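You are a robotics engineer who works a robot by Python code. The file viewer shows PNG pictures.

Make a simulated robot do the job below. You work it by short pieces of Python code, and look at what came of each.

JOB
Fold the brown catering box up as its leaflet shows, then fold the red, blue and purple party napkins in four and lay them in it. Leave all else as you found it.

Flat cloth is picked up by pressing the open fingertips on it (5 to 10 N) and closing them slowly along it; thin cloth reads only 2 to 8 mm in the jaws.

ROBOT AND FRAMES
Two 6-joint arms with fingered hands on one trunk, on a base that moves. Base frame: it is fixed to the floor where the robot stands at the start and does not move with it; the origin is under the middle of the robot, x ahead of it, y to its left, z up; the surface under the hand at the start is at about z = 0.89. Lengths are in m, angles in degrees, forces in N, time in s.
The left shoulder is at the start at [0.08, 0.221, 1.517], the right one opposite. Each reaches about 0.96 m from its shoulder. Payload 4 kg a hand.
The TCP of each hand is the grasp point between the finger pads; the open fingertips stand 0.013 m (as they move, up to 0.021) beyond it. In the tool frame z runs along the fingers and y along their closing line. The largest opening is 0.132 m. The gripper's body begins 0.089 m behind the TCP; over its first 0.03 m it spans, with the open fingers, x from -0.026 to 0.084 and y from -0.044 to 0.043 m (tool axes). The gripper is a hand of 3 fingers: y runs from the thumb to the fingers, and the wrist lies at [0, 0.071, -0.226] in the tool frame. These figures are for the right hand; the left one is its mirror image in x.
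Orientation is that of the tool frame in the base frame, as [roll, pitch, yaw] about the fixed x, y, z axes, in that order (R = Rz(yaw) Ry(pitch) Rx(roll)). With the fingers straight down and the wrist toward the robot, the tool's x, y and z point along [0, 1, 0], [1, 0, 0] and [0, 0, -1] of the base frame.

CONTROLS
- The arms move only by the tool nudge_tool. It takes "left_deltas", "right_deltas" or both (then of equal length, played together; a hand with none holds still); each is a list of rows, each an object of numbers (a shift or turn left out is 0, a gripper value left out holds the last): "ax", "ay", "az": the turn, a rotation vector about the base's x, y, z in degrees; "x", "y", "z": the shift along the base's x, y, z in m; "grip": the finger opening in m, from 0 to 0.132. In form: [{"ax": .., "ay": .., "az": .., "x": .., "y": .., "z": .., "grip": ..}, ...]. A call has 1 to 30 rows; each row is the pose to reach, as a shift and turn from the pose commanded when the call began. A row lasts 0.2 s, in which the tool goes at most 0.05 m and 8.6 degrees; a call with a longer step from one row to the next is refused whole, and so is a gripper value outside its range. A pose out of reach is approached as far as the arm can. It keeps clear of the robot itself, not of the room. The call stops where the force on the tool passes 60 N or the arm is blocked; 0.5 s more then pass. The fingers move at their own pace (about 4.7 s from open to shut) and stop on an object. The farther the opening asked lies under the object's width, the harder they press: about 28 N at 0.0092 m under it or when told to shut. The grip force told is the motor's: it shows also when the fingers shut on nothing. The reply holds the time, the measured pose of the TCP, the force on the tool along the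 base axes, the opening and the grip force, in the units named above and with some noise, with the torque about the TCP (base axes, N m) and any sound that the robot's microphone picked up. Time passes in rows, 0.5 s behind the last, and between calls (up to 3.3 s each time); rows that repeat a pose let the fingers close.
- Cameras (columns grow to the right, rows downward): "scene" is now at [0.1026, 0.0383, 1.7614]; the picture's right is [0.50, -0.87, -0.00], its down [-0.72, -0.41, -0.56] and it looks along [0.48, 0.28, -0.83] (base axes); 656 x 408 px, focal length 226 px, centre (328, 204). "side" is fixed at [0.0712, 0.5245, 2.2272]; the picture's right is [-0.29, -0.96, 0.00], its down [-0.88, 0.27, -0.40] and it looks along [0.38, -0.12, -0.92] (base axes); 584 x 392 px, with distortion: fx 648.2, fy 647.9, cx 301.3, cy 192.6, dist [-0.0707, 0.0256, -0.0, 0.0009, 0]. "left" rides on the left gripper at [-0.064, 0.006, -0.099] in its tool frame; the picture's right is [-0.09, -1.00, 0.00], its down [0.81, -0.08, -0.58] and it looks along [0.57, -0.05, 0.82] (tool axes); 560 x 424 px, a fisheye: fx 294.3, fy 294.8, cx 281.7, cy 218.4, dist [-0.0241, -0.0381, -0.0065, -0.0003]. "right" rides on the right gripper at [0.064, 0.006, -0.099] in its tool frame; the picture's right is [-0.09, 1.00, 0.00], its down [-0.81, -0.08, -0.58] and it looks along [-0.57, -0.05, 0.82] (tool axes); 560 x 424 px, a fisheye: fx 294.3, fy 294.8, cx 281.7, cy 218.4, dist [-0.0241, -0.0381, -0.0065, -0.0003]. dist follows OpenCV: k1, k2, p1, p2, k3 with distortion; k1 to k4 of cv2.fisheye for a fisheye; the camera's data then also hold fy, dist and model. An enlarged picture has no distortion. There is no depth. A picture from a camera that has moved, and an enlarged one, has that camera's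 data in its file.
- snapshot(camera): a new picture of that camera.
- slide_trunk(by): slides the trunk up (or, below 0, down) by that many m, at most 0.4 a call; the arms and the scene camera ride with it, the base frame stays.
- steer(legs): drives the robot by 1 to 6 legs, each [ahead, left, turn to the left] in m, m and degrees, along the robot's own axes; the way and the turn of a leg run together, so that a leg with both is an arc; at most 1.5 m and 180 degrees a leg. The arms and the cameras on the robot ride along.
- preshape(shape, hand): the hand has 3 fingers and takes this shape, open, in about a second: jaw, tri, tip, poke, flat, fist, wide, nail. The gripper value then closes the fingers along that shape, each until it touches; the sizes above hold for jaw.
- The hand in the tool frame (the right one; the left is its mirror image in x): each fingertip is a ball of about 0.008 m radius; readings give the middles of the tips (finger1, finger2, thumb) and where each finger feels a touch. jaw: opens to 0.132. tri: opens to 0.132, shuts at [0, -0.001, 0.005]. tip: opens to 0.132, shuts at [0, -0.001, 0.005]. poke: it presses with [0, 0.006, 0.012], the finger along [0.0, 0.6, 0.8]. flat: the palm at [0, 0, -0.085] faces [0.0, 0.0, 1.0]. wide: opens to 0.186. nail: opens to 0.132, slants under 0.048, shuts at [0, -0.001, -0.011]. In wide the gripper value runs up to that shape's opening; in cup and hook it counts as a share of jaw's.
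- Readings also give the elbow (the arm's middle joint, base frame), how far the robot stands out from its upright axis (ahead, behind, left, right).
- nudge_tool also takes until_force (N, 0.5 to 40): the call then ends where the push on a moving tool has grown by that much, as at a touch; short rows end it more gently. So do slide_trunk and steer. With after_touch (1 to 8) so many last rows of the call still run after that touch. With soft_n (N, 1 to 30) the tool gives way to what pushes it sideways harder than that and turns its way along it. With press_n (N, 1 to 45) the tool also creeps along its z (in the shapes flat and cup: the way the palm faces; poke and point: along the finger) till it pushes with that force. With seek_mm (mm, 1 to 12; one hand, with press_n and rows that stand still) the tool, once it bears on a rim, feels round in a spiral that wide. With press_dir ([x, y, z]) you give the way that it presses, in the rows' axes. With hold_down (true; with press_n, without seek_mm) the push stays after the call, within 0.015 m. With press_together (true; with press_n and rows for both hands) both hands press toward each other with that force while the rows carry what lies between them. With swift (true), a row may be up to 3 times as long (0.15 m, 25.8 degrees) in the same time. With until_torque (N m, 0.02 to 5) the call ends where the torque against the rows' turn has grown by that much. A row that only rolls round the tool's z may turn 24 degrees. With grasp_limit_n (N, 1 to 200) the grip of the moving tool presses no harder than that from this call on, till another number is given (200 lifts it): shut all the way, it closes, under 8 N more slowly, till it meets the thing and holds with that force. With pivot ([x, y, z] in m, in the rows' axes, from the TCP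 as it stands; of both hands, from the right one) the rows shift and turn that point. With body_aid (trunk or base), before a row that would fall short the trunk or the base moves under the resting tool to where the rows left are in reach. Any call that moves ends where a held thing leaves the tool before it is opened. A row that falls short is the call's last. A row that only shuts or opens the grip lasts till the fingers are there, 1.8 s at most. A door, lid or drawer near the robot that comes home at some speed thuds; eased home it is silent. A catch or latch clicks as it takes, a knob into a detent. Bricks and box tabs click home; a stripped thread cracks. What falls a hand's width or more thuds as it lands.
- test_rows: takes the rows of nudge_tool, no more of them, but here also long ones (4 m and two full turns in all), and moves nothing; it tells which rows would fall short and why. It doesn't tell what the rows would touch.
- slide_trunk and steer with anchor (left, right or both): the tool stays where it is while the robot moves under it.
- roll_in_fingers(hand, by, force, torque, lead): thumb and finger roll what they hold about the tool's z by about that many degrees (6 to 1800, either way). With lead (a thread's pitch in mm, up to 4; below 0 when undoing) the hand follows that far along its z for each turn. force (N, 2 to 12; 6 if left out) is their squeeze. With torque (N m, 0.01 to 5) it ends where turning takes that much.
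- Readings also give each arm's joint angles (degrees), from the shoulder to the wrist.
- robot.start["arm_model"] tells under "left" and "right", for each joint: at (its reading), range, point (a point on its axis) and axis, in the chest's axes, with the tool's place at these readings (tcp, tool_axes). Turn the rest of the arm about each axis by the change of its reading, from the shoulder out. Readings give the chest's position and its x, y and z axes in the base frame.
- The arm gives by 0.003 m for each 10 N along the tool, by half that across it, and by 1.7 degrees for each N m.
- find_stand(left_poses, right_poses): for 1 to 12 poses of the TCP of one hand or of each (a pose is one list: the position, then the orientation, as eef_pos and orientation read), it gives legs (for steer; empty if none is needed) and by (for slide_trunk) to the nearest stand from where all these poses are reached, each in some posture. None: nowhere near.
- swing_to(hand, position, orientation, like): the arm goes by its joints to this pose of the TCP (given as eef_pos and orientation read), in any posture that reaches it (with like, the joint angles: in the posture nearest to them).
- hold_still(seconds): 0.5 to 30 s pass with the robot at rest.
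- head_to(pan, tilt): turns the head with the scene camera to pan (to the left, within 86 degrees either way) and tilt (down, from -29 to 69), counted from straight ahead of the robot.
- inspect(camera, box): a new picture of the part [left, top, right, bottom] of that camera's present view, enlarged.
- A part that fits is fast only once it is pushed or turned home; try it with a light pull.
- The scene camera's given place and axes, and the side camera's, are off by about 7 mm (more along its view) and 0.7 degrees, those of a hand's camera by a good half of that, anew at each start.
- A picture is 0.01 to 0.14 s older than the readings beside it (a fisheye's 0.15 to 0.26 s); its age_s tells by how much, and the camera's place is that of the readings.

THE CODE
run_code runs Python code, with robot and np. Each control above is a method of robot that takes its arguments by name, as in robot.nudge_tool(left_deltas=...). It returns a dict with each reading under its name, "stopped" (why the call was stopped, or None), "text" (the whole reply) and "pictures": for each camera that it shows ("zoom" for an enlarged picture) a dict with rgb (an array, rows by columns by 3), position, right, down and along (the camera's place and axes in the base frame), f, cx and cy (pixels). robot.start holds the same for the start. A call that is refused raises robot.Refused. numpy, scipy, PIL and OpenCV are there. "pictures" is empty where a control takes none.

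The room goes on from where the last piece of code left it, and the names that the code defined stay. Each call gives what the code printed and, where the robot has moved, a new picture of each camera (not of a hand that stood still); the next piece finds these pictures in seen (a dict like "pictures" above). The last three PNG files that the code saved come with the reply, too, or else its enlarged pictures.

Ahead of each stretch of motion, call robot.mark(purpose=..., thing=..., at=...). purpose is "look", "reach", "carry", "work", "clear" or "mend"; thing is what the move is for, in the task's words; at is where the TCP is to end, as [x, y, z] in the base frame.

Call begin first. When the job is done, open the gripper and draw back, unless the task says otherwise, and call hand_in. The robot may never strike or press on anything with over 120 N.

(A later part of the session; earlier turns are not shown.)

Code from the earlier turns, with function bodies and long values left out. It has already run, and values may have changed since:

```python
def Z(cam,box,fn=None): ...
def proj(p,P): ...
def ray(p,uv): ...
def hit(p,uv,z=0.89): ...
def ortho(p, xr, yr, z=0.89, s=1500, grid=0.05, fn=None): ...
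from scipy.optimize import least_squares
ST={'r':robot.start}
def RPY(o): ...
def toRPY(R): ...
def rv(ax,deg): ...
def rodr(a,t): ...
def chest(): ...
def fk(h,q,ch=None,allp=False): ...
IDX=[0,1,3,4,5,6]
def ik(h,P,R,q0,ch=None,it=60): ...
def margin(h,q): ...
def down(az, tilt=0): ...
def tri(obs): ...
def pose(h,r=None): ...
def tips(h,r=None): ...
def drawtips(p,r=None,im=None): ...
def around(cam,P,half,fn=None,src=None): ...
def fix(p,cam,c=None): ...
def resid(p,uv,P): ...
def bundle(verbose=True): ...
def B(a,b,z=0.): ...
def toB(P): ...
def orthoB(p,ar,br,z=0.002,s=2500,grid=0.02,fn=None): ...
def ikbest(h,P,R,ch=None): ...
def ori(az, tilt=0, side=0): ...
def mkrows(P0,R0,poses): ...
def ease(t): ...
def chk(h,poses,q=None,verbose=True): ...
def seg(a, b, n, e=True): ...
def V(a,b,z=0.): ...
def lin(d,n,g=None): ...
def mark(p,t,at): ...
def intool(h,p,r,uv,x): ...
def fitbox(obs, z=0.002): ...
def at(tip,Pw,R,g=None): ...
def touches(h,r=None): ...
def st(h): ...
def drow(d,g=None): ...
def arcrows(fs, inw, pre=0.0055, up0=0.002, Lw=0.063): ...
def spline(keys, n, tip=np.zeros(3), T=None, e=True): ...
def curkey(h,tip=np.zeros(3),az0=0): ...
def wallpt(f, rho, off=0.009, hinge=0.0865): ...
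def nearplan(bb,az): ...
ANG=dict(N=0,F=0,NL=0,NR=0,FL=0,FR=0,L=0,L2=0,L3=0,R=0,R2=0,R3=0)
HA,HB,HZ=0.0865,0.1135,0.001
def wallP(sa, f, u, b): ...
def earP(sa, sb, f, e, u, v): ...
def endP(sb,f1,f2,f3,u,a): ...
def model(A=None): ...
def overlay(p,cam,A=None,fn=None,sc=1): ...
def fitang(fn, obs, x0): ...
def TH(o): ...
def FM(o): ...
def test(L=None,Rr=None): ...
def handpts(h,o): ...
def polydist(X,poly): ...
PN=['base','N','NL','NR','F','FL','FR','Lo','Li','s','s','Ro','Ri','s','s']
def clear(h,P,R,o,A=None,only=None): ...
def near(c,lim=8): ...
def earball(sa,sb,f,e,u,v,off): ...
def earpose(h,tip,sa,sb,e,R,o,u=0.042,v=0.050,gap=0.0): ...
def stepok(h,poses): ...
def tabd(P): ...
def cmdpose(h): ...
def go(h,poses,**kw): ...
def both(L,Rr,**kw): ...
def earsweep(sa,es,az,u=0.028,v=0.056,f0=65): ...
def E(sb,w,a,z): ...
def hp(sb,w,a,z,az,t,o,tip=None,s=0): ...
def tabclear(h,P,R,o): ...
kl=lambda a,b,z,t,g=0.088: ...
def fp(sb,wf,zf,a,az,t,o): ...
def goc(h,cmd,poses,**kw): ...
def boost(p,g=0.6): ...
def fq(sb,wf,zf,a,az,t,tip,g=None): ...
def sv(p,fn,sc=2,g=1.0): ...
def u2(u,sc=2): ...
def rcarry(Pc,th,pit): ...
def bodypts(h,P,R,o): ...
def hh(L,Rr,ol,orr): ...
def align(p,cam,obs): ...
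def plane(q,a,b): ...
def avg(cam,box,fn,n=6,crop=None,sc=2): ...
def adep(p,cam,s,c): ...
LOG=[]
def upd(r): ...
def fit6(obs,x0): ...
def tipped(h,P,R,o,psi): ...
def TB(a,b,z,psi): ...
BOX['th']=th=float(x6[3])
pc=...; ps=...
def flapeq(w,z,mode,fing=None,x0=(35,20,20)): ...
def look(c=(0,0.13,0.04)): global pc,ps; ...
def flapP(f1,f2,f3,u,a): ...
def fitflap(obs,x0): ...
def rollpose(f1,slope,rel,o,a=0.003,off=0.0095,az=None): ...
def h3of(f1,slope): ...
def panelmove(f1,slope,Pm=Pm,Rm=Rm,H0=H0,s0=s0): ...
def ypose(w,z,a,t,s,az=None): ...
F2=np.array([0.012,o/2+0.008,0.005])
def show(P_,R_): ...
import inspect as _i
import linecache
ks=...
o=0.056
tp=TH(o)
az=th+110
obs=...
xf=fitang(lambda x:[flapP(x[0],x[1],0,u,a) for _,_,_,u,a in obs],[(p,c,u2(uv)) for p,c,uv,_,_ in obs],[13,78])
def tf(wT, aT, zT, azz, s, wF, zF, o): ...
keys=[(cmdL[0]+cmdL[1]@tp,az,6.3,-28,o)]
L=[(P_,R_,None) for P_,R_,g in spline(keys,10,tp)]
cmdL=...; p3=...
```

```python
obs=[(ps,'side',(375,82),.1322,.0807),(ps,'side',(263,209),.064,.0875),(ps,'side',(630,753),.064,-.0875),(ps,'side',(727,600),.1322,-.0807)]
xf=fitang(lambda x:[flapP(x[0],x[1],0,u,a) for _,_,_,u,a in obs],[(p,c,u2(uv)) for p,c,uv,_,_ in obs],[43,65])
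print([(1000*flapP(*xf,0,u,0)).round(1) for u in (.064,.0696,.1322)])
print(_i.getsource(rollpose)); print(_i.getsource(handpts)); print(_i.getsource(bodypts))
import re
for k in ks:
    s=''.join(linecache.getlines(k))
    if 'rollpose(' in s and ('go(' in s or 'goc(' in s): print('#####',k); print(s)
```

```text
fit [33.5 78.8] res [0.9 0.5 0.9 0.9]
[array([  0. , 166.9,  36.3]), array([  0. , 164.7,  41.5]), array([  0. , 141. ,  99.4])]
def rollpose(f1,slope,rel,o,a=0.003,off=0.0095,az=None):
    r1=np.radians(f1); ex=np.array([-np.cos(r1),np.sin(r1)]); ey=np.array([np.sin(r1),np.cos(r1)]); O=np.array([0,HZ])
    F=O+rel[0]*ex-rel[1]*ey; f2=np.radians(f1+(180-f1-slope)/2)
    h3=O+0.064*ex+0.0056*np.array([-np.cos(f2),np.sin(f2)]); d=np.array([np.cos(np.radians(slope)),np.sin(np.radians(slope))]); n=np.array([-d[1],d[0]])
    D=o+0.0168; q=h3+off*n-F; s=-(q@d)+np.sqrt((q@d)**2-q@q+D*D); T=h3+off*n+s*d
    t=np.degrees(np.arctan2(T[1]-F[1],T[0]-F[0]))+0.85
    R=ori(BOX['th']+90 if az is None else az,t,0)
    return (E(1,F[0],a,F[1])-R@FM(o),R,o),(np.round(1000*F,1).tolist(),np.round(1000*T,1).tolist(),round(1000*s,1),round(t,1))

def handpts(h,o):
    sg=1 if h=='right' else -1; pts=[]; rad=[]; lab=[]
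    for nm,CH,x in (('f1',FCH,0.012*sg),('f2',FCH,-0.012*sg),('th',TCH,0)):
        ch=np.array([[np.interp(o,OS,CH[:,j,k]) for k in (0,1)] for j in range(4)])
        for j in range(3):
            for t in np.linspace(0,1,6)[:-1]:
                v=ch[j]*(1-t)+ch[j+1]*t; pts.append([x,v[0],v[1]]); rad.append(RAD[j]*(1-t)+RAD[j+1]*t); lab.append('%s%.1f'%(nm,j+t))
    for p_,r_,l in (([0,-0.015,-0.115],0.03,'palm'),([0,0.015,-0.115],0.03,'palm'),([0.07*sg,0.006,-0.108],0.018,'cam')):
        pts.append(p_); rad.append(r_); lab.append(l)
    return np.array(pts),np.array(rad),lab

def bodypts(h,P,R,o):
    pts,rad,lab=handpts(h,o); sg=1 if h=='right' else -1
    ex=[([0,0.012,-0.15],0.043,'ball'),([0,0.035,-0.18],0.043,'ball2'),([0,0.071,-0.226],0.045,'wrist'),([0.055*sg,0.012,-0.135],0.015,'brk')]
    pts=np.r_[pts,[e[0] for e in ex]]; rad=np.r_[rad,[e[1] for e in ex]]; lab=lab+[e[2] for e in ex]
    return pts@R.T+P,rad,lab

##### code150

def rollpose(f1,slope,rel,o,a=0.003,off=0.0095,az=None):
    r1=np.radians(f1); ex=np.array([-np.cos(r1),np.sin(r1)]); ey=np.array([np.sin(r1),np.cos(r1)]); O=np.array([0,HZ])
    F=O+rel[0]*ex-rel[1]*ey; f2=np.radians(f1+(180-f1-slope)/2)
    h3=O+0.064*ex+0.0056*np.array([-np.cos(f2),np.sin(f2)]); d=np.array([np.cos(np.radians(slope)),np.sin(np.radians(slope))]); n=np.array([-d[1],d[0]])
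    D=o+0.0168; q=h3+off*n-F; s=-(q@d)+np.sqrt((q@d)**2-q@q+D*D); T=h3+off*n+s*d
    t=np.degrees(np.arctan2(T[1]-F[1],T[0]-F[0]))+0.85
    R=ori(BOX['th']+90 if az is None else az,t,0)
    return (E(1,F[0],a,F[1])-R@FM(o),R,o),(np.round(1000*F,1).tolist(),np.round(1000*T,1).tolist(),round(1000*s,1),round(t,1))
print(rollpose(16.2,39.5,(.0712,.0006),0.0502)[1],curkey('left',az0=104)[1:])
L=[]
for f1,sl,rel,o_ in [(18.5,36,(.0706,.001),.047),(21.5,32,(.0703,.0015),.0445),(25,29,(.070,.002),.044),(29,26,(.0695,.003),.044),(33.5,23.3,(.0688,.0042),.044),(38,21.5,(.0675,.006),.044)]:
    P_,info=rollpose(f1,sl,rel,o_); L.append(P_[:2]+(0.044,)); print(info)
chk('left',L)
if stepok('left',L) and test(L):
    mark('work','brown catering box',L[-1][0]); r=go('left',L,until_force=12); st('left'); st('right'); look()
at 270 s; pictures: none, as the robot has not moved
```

```python
out=[]
for k in ks:
    s=''.join(linecache.getlines(k))
    if re.search(r"\b(go|goc|both)\(|nudge_tool\(",s) and 'def go' not in s: out.append(k)
print(out)
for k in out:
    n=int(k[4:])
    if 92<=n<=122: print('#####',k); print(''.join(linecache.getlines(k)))
```

```text
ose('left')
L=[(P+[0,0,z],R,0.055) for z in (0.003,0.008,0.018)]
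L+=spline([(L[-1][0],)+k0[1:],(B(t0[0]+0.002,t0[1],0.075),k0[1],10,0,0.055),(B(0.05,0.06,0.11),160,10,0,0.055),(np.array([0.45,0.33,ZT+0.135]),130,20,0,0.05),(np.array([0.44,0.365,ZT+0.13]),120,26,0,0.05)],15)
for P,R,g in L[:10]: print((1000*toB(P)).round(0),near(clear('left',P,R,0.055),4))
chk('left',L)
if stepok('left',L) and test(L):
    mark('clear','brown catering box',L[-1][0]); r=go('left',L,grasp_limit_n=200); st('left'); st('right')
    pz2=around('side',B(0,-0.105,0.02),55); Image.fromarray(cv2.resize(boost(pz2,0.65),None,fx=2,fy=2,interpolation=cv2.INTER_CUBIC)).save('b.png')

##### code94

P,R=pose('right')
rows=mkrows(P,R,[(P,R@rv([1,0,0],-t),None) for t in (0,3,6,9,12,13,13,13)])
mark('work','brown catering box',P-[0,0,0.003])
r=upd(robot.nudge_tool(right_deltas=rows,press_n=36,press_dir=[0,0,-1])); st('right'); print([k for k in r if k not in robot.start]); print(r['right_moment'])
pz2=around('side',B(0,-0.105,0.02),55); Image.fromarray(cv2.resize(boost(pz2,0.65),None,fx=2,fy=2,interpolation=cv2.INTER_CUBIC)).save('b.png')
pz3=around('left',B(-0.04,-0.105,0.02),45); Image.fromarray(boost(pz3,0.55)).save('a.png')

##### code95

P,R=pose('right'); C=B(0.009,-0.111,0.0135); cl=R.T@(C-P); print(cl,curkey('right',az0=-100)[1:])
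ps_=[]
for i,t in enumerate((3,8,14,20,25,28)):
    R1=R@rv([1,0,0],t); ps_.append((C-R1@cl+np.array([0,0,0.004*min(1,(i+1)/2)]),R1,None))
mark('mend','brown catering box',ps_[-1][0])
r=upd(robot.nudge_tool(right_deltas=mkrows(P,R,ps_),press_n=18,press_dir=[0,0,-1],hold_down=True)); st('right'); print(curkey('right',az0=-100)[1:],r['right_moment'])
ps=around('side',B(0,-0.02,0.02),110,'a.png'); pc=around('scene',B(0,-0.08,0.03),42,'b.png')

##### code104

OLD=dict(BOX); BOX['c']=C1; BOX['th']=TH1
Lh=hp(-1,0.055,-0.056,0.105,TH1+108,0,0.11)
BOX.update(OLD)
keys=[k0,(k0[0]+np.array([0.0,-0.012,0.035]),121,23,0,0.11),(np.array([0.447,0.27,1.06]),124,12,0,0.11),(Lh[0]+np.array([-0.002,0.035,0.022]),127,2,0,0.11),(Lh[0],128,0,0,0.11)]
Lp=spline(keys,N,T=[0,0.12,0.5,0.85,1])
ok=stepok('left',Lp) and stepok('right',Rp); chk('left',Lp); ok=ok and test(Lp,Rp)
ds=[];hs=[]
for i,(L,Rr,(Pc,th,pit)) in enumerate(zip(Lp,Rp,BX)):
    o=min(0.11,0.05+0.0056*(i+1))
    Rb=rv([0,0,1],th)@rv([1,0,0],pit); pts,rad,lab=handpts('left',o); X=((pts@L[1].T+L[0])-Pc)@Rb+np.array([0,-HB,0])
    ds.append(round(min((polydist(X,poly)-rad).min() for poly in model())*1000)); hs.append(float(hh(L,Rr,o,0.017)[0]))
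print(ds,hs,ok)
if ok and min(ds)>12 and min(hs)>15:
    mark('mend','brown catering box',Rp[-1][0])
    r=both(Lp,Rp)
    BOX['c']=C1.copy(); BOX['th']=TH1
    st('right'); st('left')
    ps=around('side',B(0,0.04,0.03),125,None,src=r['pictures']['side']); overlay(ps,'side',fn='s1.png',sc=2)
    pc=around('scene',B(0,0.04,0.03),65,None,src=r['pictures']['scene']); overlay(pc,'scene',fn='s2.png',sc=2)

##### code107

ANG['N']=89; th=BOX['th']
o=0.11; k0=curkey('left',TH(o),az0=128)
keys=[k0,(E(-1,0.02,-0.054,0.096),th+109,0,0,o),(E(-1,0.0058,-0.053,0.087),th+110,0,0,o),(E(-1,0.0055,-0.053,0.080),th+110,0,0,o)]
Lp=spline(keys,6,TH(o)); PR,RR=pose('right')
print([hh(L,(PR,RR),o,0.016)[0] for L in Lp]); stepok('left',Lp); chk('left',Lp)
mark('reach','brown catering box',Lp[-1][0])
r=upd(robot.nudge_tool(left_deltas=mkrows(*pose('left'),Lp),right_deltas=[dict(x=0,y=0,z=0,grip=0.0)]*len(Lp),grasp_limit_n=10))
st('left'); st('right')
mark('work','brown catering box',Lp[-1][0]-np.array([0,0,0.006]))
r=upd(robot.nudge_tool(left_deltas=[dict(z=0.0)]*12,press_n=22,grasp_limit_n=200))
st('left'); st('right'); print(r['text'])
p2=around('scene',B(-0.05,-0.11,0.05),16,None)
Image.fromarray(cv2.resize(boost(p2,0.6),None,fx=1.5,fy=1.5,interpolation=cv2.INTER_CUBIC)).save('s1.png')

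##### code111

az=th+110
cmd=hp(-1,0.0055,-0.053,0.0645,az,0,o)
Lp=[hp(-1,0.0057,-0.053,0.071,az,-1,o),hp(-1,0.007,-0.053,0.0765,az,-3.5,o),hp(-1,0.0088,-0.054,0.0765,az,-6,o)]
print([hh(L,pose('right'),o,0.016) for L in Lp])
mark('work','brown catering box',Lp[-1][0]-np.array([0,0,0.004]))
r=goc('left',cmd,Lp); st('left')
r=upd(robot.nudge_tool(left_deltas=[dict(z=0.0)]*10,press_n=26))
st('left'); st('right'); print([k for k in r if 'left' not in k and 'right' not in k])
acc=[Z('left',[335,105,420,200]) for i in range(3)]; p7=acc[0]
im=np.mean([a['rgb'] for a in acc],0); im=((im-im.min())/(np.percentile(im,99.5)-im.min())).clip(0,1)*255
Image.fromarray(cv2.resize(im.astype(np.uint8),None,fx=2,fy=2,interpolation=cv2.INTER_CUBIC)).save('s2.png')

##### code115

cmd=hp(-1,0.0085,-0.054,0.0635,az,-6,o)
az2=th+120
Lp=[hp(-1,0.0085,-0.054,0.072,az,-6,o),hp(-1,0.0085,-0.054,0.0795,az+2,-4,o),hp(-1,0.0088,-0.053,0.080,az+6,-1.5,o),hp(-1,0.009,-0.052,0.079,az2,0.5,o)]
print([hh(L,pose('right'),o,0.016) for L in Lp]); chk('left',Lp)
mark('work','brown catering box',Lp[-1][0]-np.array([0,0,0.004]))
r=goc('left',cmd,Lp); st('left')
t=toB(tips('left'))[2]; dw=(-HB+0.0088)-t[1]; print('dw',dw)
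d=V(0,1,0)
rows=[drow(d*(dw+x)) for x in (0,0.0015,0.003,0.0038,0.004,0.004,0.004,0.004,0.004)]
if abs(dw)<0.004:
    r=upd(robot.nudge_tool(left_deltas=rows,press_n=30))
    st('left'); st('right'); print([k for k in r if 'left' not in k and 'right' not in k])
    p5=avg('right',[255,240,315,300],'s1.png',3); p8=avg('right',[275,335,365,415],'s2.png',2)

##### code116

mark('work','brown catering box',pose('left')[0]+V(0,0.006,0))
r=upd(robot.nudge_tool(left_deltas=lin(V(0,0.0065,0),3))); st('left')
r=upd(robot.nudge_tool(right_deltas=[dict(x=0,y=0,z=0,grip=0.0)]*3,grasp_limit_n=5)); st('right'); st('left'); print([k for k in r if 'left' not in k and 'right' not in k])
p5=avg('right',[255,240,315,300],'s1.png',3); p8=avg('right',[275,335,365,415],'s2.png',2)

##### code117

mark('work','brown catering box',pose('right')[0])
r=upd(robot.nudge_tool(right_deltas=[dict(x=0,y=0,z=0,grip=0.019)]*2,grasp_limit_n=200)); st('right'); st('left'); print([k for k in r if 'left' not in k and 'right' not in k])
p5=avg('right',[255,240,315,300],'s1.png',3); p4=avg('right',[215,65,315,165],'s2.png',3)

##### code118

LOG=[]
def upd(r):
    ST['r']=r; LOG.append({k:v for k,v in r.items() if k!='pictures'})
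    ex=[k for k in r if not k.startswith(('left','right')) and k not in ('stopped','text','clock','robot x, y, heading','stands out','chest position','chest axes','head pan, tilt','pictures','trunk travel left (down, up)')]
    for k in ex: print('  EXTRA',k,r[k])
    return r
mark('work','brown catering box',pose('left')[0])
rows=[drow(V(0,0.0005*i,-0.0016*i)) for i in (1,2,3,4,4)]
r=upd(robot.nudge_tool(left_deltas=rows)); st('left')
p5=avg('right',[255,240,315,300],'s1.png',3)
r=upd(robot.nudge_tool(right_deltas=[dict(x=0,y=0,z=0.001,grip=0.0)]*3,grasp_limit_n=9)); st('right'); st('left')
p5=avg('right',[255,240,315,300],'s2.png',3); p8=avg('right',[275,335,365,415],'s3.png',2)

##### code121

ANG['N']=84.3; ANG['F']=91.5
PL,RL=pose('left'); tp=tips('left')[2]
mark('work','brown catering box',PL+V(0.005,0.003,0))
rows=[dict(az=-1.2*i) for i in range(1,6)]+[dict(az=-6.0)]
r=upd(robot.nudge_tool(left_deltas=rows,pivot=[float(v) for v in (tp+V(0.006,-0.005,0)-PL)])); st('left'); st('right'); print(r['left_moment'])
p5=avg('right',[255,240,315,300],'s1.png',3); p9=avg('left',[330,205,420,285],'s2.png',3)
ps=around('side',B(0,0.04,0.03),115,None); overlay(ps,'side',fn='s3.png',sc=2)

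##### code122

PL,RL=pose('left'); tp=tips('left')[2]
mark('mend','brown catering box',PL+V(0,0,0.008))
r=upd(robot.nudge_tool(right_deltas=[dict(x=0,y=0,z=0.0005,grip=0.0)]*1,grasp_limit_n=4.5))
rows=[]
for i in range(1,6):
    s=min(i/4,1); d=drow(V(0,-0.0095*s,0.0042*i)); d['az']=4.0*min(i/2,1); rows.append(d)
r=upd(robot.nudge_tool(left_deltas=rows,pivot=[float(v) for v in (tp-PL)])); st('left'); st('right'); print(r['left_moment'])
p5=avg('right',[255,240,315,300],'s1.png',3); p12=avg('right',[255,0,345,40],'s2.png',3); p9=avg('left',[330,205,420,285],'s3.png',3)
at 270 s; pictures: none, as the robot has not moved
```

```python
print(out)
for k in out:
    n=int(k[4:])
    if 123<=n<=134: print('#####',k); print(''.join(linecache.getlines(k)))
```

```text
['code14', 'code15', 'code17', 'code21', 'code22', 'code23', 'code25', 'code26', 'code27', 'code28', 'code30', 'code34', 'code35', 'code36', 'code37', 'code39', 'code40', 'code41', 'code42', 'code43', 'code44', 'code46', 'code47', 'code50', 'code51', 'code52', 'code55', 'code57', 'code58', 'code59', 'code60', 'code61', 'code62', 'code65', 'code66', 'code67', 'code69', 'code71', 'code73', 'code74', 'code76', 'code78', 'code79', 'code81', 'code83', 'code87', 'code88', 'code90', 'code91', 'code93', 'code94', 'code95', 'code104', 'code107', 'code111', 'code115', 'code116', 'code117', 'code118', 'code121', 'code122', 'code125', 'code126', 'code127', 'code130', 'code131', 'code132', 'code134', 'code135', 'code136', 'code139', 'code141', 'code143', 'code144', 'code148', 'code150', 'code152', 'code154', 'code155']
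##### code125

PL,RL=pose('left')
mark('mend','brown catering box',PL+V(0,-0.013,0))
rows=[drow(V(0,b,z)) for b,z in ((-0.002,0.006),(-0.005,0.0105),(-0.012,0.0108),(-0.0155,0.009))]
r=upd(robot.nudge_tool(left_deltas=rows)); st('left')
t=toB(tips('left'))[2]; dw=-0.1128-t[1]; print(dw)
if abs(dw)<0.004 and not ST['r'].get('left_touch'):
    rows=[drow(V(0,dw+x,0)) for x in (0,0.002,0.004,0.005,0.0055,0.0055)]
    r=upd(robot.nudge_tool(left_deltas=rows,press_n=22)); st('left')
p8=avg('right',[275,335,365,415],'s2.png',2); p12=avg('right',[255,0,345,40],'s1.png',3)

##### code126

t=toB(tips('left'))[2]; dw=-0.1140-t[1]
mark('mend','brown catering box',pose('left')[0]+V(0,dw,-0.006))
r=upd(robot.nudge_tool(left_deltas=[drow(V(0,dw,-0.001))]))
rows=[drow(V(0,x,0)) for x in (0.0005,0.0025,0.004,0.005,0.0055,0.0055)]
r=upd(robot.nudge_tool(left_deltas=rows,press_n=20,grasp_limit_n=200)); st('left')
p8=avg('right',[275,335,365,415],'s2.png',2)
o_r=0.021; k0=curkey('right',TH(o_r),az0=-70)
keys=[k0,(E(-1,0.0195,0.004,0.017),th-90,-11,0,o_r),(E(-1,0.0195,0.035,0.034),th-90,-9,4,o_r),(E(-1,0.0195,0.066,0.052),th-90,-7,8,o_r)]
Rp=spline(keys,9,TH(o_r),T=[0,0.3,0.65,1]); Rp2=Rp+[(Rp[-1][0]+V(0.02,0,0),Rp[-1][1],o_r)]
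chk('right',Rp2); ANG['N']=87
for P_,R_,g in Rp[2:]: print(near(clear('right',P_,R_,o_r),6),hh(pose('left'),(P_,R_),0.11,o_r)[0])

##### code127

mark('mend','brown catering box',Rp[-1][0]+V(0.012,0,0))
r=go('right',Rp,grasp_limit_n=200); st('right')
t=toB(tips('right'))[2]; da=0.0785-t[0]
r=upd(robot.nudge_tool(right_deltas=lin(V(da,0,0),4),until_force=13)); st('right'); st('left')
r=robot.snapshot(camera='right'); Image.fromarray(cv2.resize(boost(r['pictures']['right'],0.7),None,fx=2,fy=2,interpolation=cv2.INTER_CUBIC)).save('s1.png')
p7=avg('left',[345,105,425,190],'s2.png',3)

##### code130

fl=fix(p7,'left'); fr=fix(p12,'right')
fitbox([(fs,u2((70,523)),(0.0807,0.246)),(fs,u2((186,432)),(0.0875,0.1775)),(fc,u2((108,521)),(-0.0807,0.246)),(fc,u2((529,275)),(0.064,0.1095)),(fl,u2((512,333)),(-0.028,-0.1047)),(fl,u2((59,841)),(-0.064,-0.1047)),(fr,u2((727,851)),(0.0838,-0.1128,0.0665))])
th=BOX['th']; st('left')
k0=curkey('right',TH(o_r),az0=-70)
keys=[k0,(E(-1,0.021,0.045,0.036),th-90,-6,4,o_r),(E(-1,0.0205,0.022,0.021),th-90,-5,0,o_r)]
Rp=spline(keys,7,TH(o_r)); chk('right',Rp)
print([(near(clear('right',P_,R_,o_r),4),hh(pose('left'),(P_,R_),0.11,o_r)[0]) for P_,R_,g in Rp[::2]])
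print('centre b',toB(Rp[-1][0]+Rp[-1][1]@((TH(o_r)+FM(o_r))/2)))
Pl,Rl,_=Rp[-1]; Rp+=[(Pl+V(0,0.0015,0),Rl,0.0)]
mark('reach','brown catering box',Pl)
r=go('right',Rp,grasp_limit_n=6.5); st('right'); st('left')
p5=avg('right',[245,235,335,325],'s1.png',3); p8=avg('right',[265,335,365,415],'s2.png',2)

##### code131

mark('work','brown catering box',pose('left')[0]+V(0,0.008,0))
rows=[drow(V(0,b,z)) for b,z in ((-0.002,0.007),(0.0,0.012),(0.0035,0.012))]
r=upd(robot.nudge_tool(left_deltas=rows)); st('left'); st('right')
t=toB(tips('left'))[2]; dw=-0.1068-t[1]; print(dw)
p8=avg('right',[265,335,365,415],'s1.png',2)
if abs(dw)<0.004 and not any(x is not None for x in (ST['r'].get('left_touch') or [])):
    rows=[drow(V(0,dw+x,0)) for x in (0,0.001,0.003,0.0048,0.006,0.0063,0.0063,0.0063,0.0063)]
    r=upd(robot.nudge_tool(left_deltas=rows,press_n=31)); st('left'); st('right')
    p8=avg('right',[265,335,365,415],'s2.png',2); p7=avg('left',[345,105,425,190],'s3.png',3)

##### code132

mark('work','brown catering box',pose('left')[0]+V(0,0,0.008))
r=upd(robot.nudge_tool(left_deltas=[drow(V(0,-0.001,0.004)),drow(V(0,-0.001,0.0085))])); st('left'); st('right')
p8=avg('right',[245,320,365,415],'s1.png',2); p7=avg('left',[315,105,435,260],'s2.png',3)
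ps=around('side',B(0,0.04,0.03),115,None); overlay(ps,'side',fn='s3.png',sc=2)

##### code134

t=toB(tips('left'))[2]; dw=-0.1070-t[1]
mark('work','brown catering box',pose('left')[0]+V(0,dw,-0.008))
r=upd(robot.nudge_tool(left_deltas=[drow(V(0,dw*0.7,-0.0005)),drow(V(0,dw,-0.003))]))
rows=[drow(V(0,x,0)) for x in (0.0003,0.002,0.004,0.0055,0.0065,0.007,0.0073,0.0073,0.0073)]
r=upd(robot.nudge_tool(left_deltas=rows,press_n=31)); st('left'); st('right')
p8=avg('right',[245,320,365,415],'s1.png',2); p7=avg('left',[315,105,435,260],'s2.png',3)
at 270 s; pictures: none, as the robot has not moved
```

```python
p4=avg('left',[150,290,310,412],'s1.png',3)
p5=avg('left',[260,0,440,136],'s2.png',3)
p6=robot.snapshot(camera='right')['pictures']['right']; sv(p6,'s3.png')
```

```text
at 270 s; pictures: s1.png, s2.png, s3.png
```

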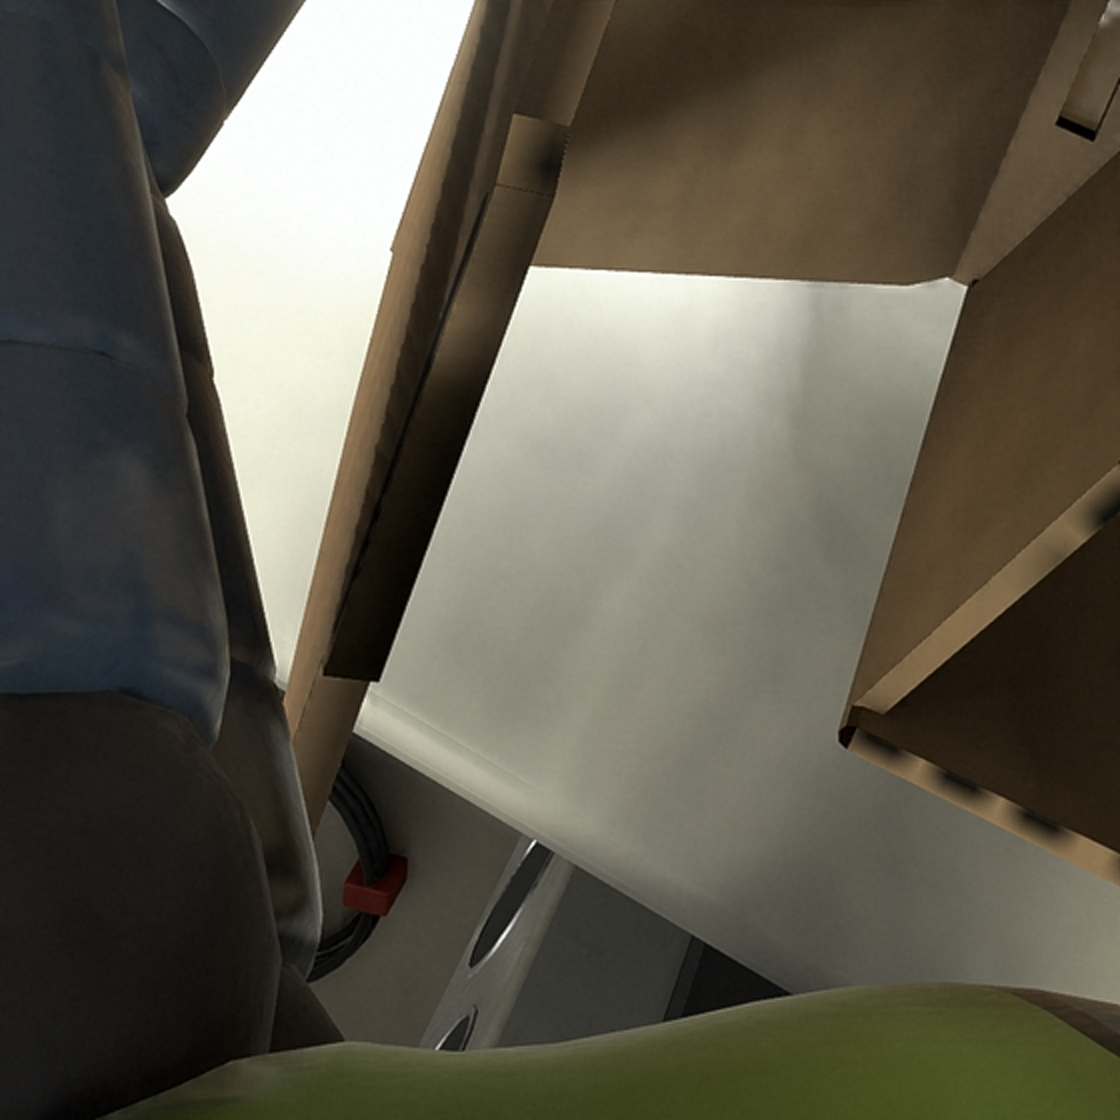

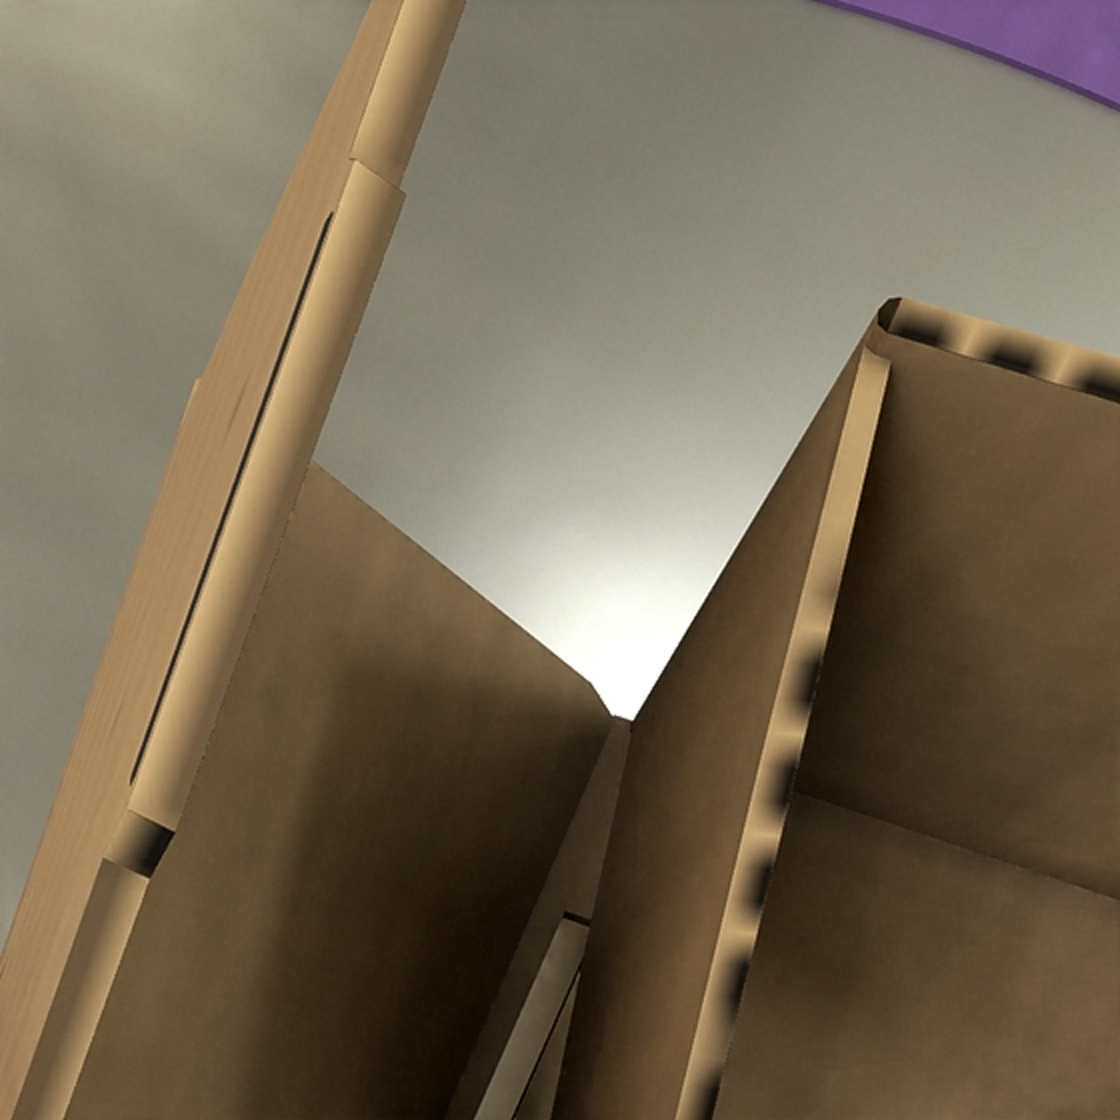

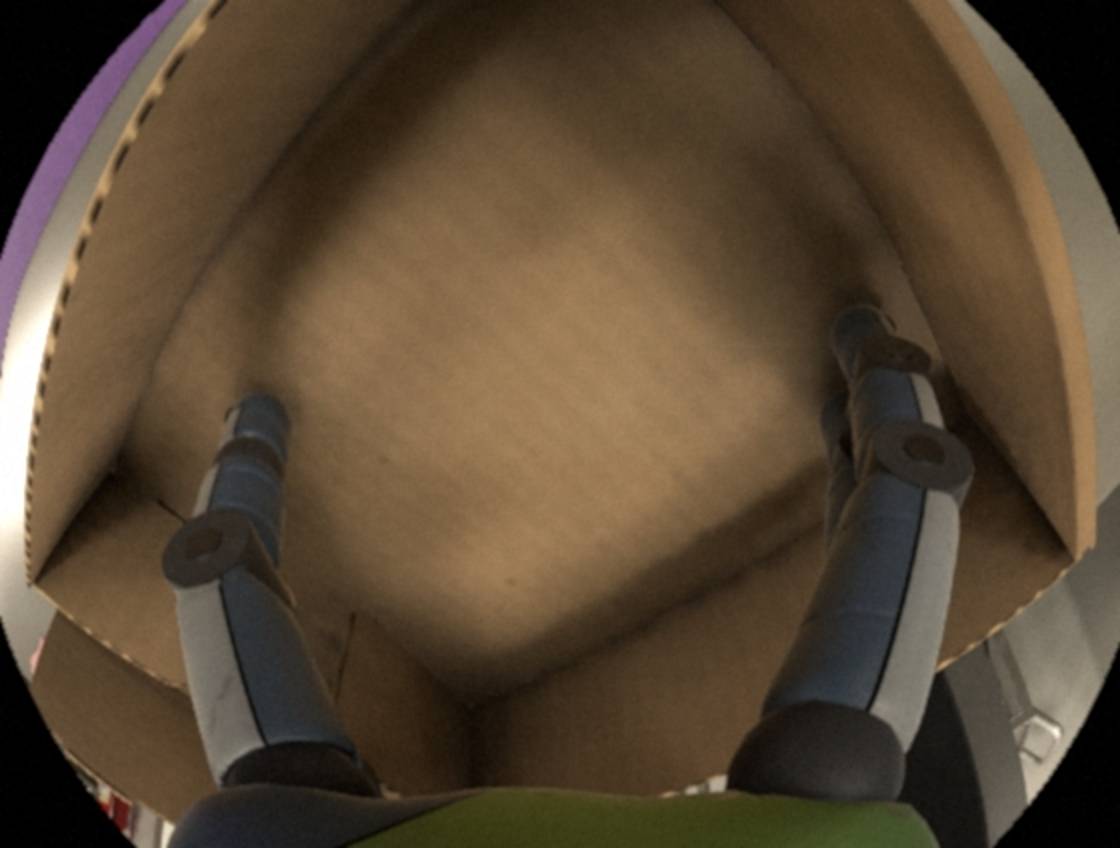

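```python
obs=[(ps,'side',(375,82),.1322,.0807),(ps,'side',(263,209),.064,.0875),(ps,'side',(630,753),.064,-.0875),(ps,'side',(727,600),.1322,-.0807),
 (p4,'left',(400,249),.064,-.0875),(p5,'left',(203,382),.064,.0875),(p5,'left',(128,868),.1322,.028),(p4,'left',(540,120),.1322,-.028)]
xf=fitang(lambda x:[flapP(x[0],x[1],x[2],u,a) for _,_,_,u,a in obs],[(p,c,u2(uv)) for p,c,uv,_,_ in obs],[35,75,0])
print([(1000*flapP(*xf,u,0)).round(1) for u in (.064,.0696,.1322)])
xf=fitang(lambda x:[flapP(x[0],x[1],0,u,a) for _,_,_,u,a in obs],[(p,c,u2(uv)) for p,c,uv,_,_ in obs],[35,75])
print([(1000*flapP(*xf,0,u,0)).round(1) for u in (.064,.0696,.1322)])
print((1000*toB(tips('left'))).round(1)); print(ST['r']['left_ft_force'],ST['r']['left_moment'])
r=LOG[-3]; print(r['left_ft_force'],r['left_moment'])
```

```text
fit [ 34.2 107.9 -31.5] res [0.4 0.6 1.3 1.8 1.8 2.8 1.  1.3]
[array([  0. , 166.4,  37. ]), array([  0. , 162. ,  40.4]), array([  0., 140.,  99.])]
fit [34. 79.] res [0.2 0.5 1.2 1.9 1.9 2.9 1.2 1.1]
[array([  0. , 166.6,  36.8]), array([  0. , 164.4,  41.9]), array([  0. , 140. ,  99.6])]
[[ -6.9 173.1  55.2]
 [-28.8 170.1  45.2]
 [  1.8 102.4  35.5]]
[-1.4, 3.0, 2.9] [-0.02, 0.23, -0.07]
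[0.7, -1.1, 4.3] [0.03, 0.55, 0.07]
at 270 s; pictures: none, as the robot has not moved
```

```python
ANG.update(L=34,L2=79,L3=0,FL=90,NL=90,F=88,N=88.5)
def F2o(o): return np.array([0.012,o/2+0.008,0.005])
def F1o(o): return np.array([-0.012,o/2+0.008,0.005])
def flapF(f1,f2,rel,rho):
    # rel: rotation of the finger against the flap since the start
    s=0.0064-0.008*np.radians(rel); psi=f2-90
    if s<0: psi+=np.degrees(s/0.0092); s=0
    c=np.array([0.064,0])+s*np.array([np.cos(np.radians(f2)),np.sin(np.radians(f2))])+rho*np.array([np.cos(np.radians(psi)),np.sin(np.radians(psi))])
    r1=np.radians(f1); ex=np.array([-np.cos(r1),np.sin(r1)]); ey=np.array([np.sin(r1),np.cos(r1)])
    return np.array([0,HZ])+c[0]*ex+c[1]*ey,psi
k=curkey('left',F2o(.056),az0=120); print(k[1]-th,k[2:4],toB(k[0]),flapF(34,79,0,.0065))
plan=[ # f1,f2,tilt,side,daz,o,rho
(36,79,-12,-25,106,.056,.006),(39.5,79,-11,-24.5,106,.056,.0056),(43.5,78,-8,-23,105,.056,.0054),(47.5,76,-3,-21,104,.056,.0054),(51.5,74,3,-18.5,102,.061,.0054),(55.5,71,10,-16,100,.066,.0056),(60,68,17,-13,98,.071,.006),(65,65,24,-10,96,.076,.0064),(70,63,30,-7,94,.080,.0068),(75,62,35,-4.5,92.5,.080,.0072),(80,62,39,-2.5,91.3,.080,.0075),(84,62,42,-1,90.5,.080,.0078),(87,62,44,0,90,.080,.008),(88.5,62,45,0,90,.080,.008)]
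t0=k[2]; L=[]; PR=pose('right')
for f1,f2,t,s,dz,o_,rho in plan:
    F,psi=flapF(f1,f2,(f1-34)+(t-t0),rho); R_=ori(th+dz,t,s); P_=E(1,F[0],-.0285,F[1])-R_@F2o(o_); L.append((P_,R_,o_))
    A=dict(ANG); A.update(L=f1,L2=f2)
    g=lambda X:np.round(1000*np.array([X[0],HB-X[1],X[2]])).astype(int).tolist()
    c=clear('left',P_,R_,o_,A,['Li','NL','FL'])
    pts,rad,lab=handpts('left',o_); X=toB(pts@R_.T+P_); m=[i for i,l in enumerate(lab) if l[:2]=='th' or l in('palm','cam')]
    d=polydist(X[m],model(A)[PN.index('Li')])-rad[m]
    print(f1,t,round(psi),'F2',g(toB(P_+R_@F2o(o_))),'F1',g(toB(P_+R_@F1o(o_))),'T',g(toB(P_+R_@TH(o_))),'Li',c['Li'],'thumb/palm-Li',round(1000*d.min()),lab[m[d.argmin()]],hh((P_,R_),PR,o_,.132))
chk('left',L); stepok('left',L); test(L)
```

```text
106.02406087712674 (np.float64(-11.821259784629826), np.float64(-24.964435600925114)) [-0.0286  0.1691  0.045 ] (array([-0.0565,  0.0452]), -11)
36 -12 -11 F2 [-29, -55, 47] F1 [-7, -59, 57] T [2, 12, 37] Li (np.float64(-2.9), 'f20.0') thumb/palm-Li 27 palm (np.float64(47.2), 'th2.0', 'th2.2')
39.5 -11 -11 F2 [-28, -52, 49] F1 [-7, -56, 59] T [2, 15, 41] Li (np.float64(-3.2), 'f20.0') thumb/palm-Li 28 palm (np.float64(45.6), 'th2.0', 'th2.4')
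43.5 -8 -12 F2 [-28, -49, 52] F1 [-7, -53, 61] T [1, 19, 47] Li (np.float64(-3.1), 'f20.0') thumb/palm-Li 30 palm (np.float64(46.0), 'th2.2', 'palm')
47.5 -3 -14 F2 [-28, -46, 54] F1 [-7, -51, 62] T [0, 22, 55] Li (np.float64(-2.4), 'f20.0') thumb/palm-Li 34 palm (np.float64(43.8), 'th2.0', 'palm')
51.5 3 -16 F2 [-28, -43, 56] F1 [-6, -48, 63] T [-2, 30, 65] Li (np.float64(-1.6), 'f20.0') thumb/palm-Li 30 th1.4 (np.float64(41.4), 'th2.0', 'palm')
55.5 10 -19 F2 [-28, -41, 57] F1 [-6, -46, 64] T [-3, 37, 76] Li (np.float64(-0.3), 'f20.0') thumb/palm-Li 26 th1.4 (np.float64(43.0), 'th2.0', 'palm')
60 17 -30 F2 [-29, -37, 59] F1 [-6, -42, 65] T [-6, 43, 89] Li (np.float64(0.8), 'f20.0') thumb/palm-Li 22 th1.2 (np.float64(44.2), 'th1.4', 'palm')
65 24 -43 F2 [-28, -33, 61] F1 [-5, -37, 65] T [-8, 49, 102] Li (np.float64(1.9), 'f20.0') thumb/palm-Li 20 th1.0 (np.float64(40.4), 'th0.6', 'palm')
70 30 -55 F2 [-29, -28, 63] F1 [-5, -32, 65] T [-11, 53, 113] Li (np.float64(2.8), 'f20.0') thumb/palm-Li 19 th0.6 (np.float64(34.7), 'th0.0', 'palm')
75 35 -65 F2 [-28, -24, 64] F1 [-5, -26, 66] T [-13, 54, 121] Li (np.float64(3.7), 'f20.0') thumb/palm-Li 16 th0.0 (np.float64(33.5), 'th0.0', 'palm')
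80 39 -72 F2 [-28, -19, 65] F1 [-5, -20, 66] T [-15, 55, 127] Li (np.float64(4.4), 'f20.0') thumb/palm-Li 16 th0.0 (np.float64(32.4), 'th0.0', 'palm')
84 42 -78 F2 [-28, -14, 65] F1 [-5, -15, 66] T [-16, 57, 131] Li (np.float64(4.9), 'f20.0') thumb/palm-Li 21 th0.0 (np.float64(31.8), 'th0.0', 'palm')
87 44 -83 F2 [-29, -11, 66] F1 [-4, -11, 66] T [-17, 58, 133] Li (np.float64(5.3), 'f20.0') thumb/palm-Li 25 th0.0 (np.float64(31.2), 'th0.0', 'palm')
88.5 45 -85 F2 [-29, -10, 65] F1 [-5, -10, 65] T [-17, 58, 135] Li (np.float64(5.4), 'f20.0') thumb/palm-Li 27 th0.0 (np.float64(30.9), 'th0.0', 'palm')
left bad [] min margin 12.1 end [  27.    8.   80.   84. -103.   87.]
left max step [0.008 8.136] 14
at 270 s; pictures: scene, side
```

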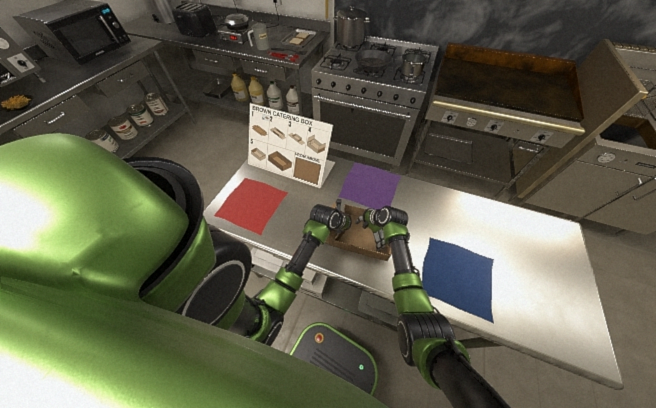

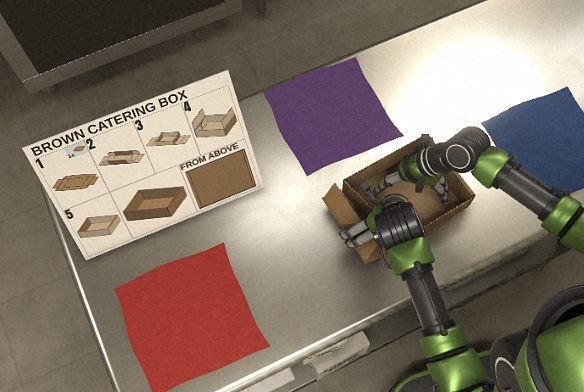

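```python
plan=[(36,79,-12,-25,106,.0058),(39.5,79,-11,-24.5,106,.0052),(43.5,78,-8.5,-23.5,105,.005),(47.5,76,-4,-21.5,104,.005),(51.5,74,2,-19,102,.005),(55.5,71,8.5,-16.5,100,.0052),(60,68,15,-14,98,.0056),(64.5,65,20.5,-11,96,.006),(68,63,24,-8.5,94.5,.0064),(70,63,25.5,-7,94,.0066)]
L=[]; o_=0.056
for f1,f2,t,s,dz,rho in plan:
    F,psi=flapF(f1,f2,(f1-34)+(t-t0),rho); R_=ori(th+dz,t,s); P_=E(1,F[0],-.0285,F[1])-R_@F2o(o_); L.append((P_,R_,None))
    A=dict(ANG); A.update(L=f1,L2=f2)
    pts,rad,lab=handpts('left',o_); X=toB(pts@R_.T+P_); m=[i for i,l in enumerate(lab) if l[:2]=='th' or l in('palm','cam')]
    d=polydist(X[m],model(A)[PN.index('Li')])-rad[m]
    print(f1,t,round(psi),'F2',g(toB(P_+R_@F2o(o_))),'F1',g(toB(P_+R_@F1o(o_))),'T',g(toB(P_+R_@TH(o_))),'thumb/palm-Li',round(1000*d.min()),lab[m[d.argmin()]])
chk('left',L)
if stepok('left',L) and test(L):
    mark('work','brown catering box',L[-1][0]); r=goc('left',cmdL,L,until_force=14); st('left'); st('right')
    if r['stopped'] is None: cmdL=L[-1][:2]
    look(); p3=robot.snapshot(camera='left')['pictures']['left']; sv(p3,'s3.png')
```

```text
36 -12 -11 F2 [-29, -54, 47] F1 [-7, -58, 57] T [2, 12, 37] thumb/palm-Li 27 palm
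39.5 -11 -11 F2 [-29, -51, 49] F1 [-7, -56, 59] T [2, 16, 41] thumb/palm-Li 28 palm
43.5 -8.5 -12 F2 [-28, -48, 52] F1 [-7, -53, 61] T [1, 19, 46] thumb/palm-Li 29 palm
47.5 -4 -14 F2 [-29, -46, 54] F1 [-7, -50, 63] T [0, 23, 54] thumb/palm-Li 33 palm
51.5 2 -16 F2 [-29, -43, 56] F1 [-6, -48, 63] T [-3, 26, 63] thumb/palm-Li 29 th1.4
55.5 8.5 -19 F2 [-28, -40, 57] F1 [-6, -45, 64] T [-5, 28, 72] thumb/palm-Li 20 th1.4
60 15 -28 F2 [-28, -37, 59] F1 [-6, -41, 65] T [-8, 30, 82] thumb/palm-Li 13 th1.2
64.5 20.5 -40 F2 [-29, -33, 61] F1 [-5, -37, 66] T [-10, 32, 90] thumb/palm-Li 7 th1.2
68 24 -48 F2 [-28, -30, 63] F1 [-5, -33, 66] T [-12, 34, 95] thumb/palm-Li 2 th1.0
70 25.5 -51 F2 [-29, -28, 63] F1 [-5, -31, 66] T [-12, 36, 97] thumb/palm-Li 0 th0.8
left bad [] min margin 22.3 end [ 24.   1.  96.  66. -93.  89.]
left max step [0.006 7.384] 10
t 273.3 stop: None
   left tcpB [-13.8 113.5  85.7] tipsB [[-3.3, 145.6, 67.5], [-27.1, 140.3, 65.1], [-10.5, 78.4, 97.3]] 
   touch [None, [-27.8, 136.8, 58.1], None] F(B) [2.7 0.4 4.1] open 0.0548 gf 0.2
t 273.3 stop: None
   right tcpB [  2.5 -19.8  14. ] tipsB [[-33.7, -85.3, 9.4], [-51.6, -70.1, 8.2], [49.4, 39.2, 8.6]] 
   touch [[-33.8, -85.7, 2.4], [-54.5, -73.2, 2.5], [49.1, 39.0, 1.8]] F(B) [-1.6 -1.9 25.4] open 0.1319 gf 0.1
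at 274 s; pictures: scene, left, side, s1.png, s2.png, s3.png
```

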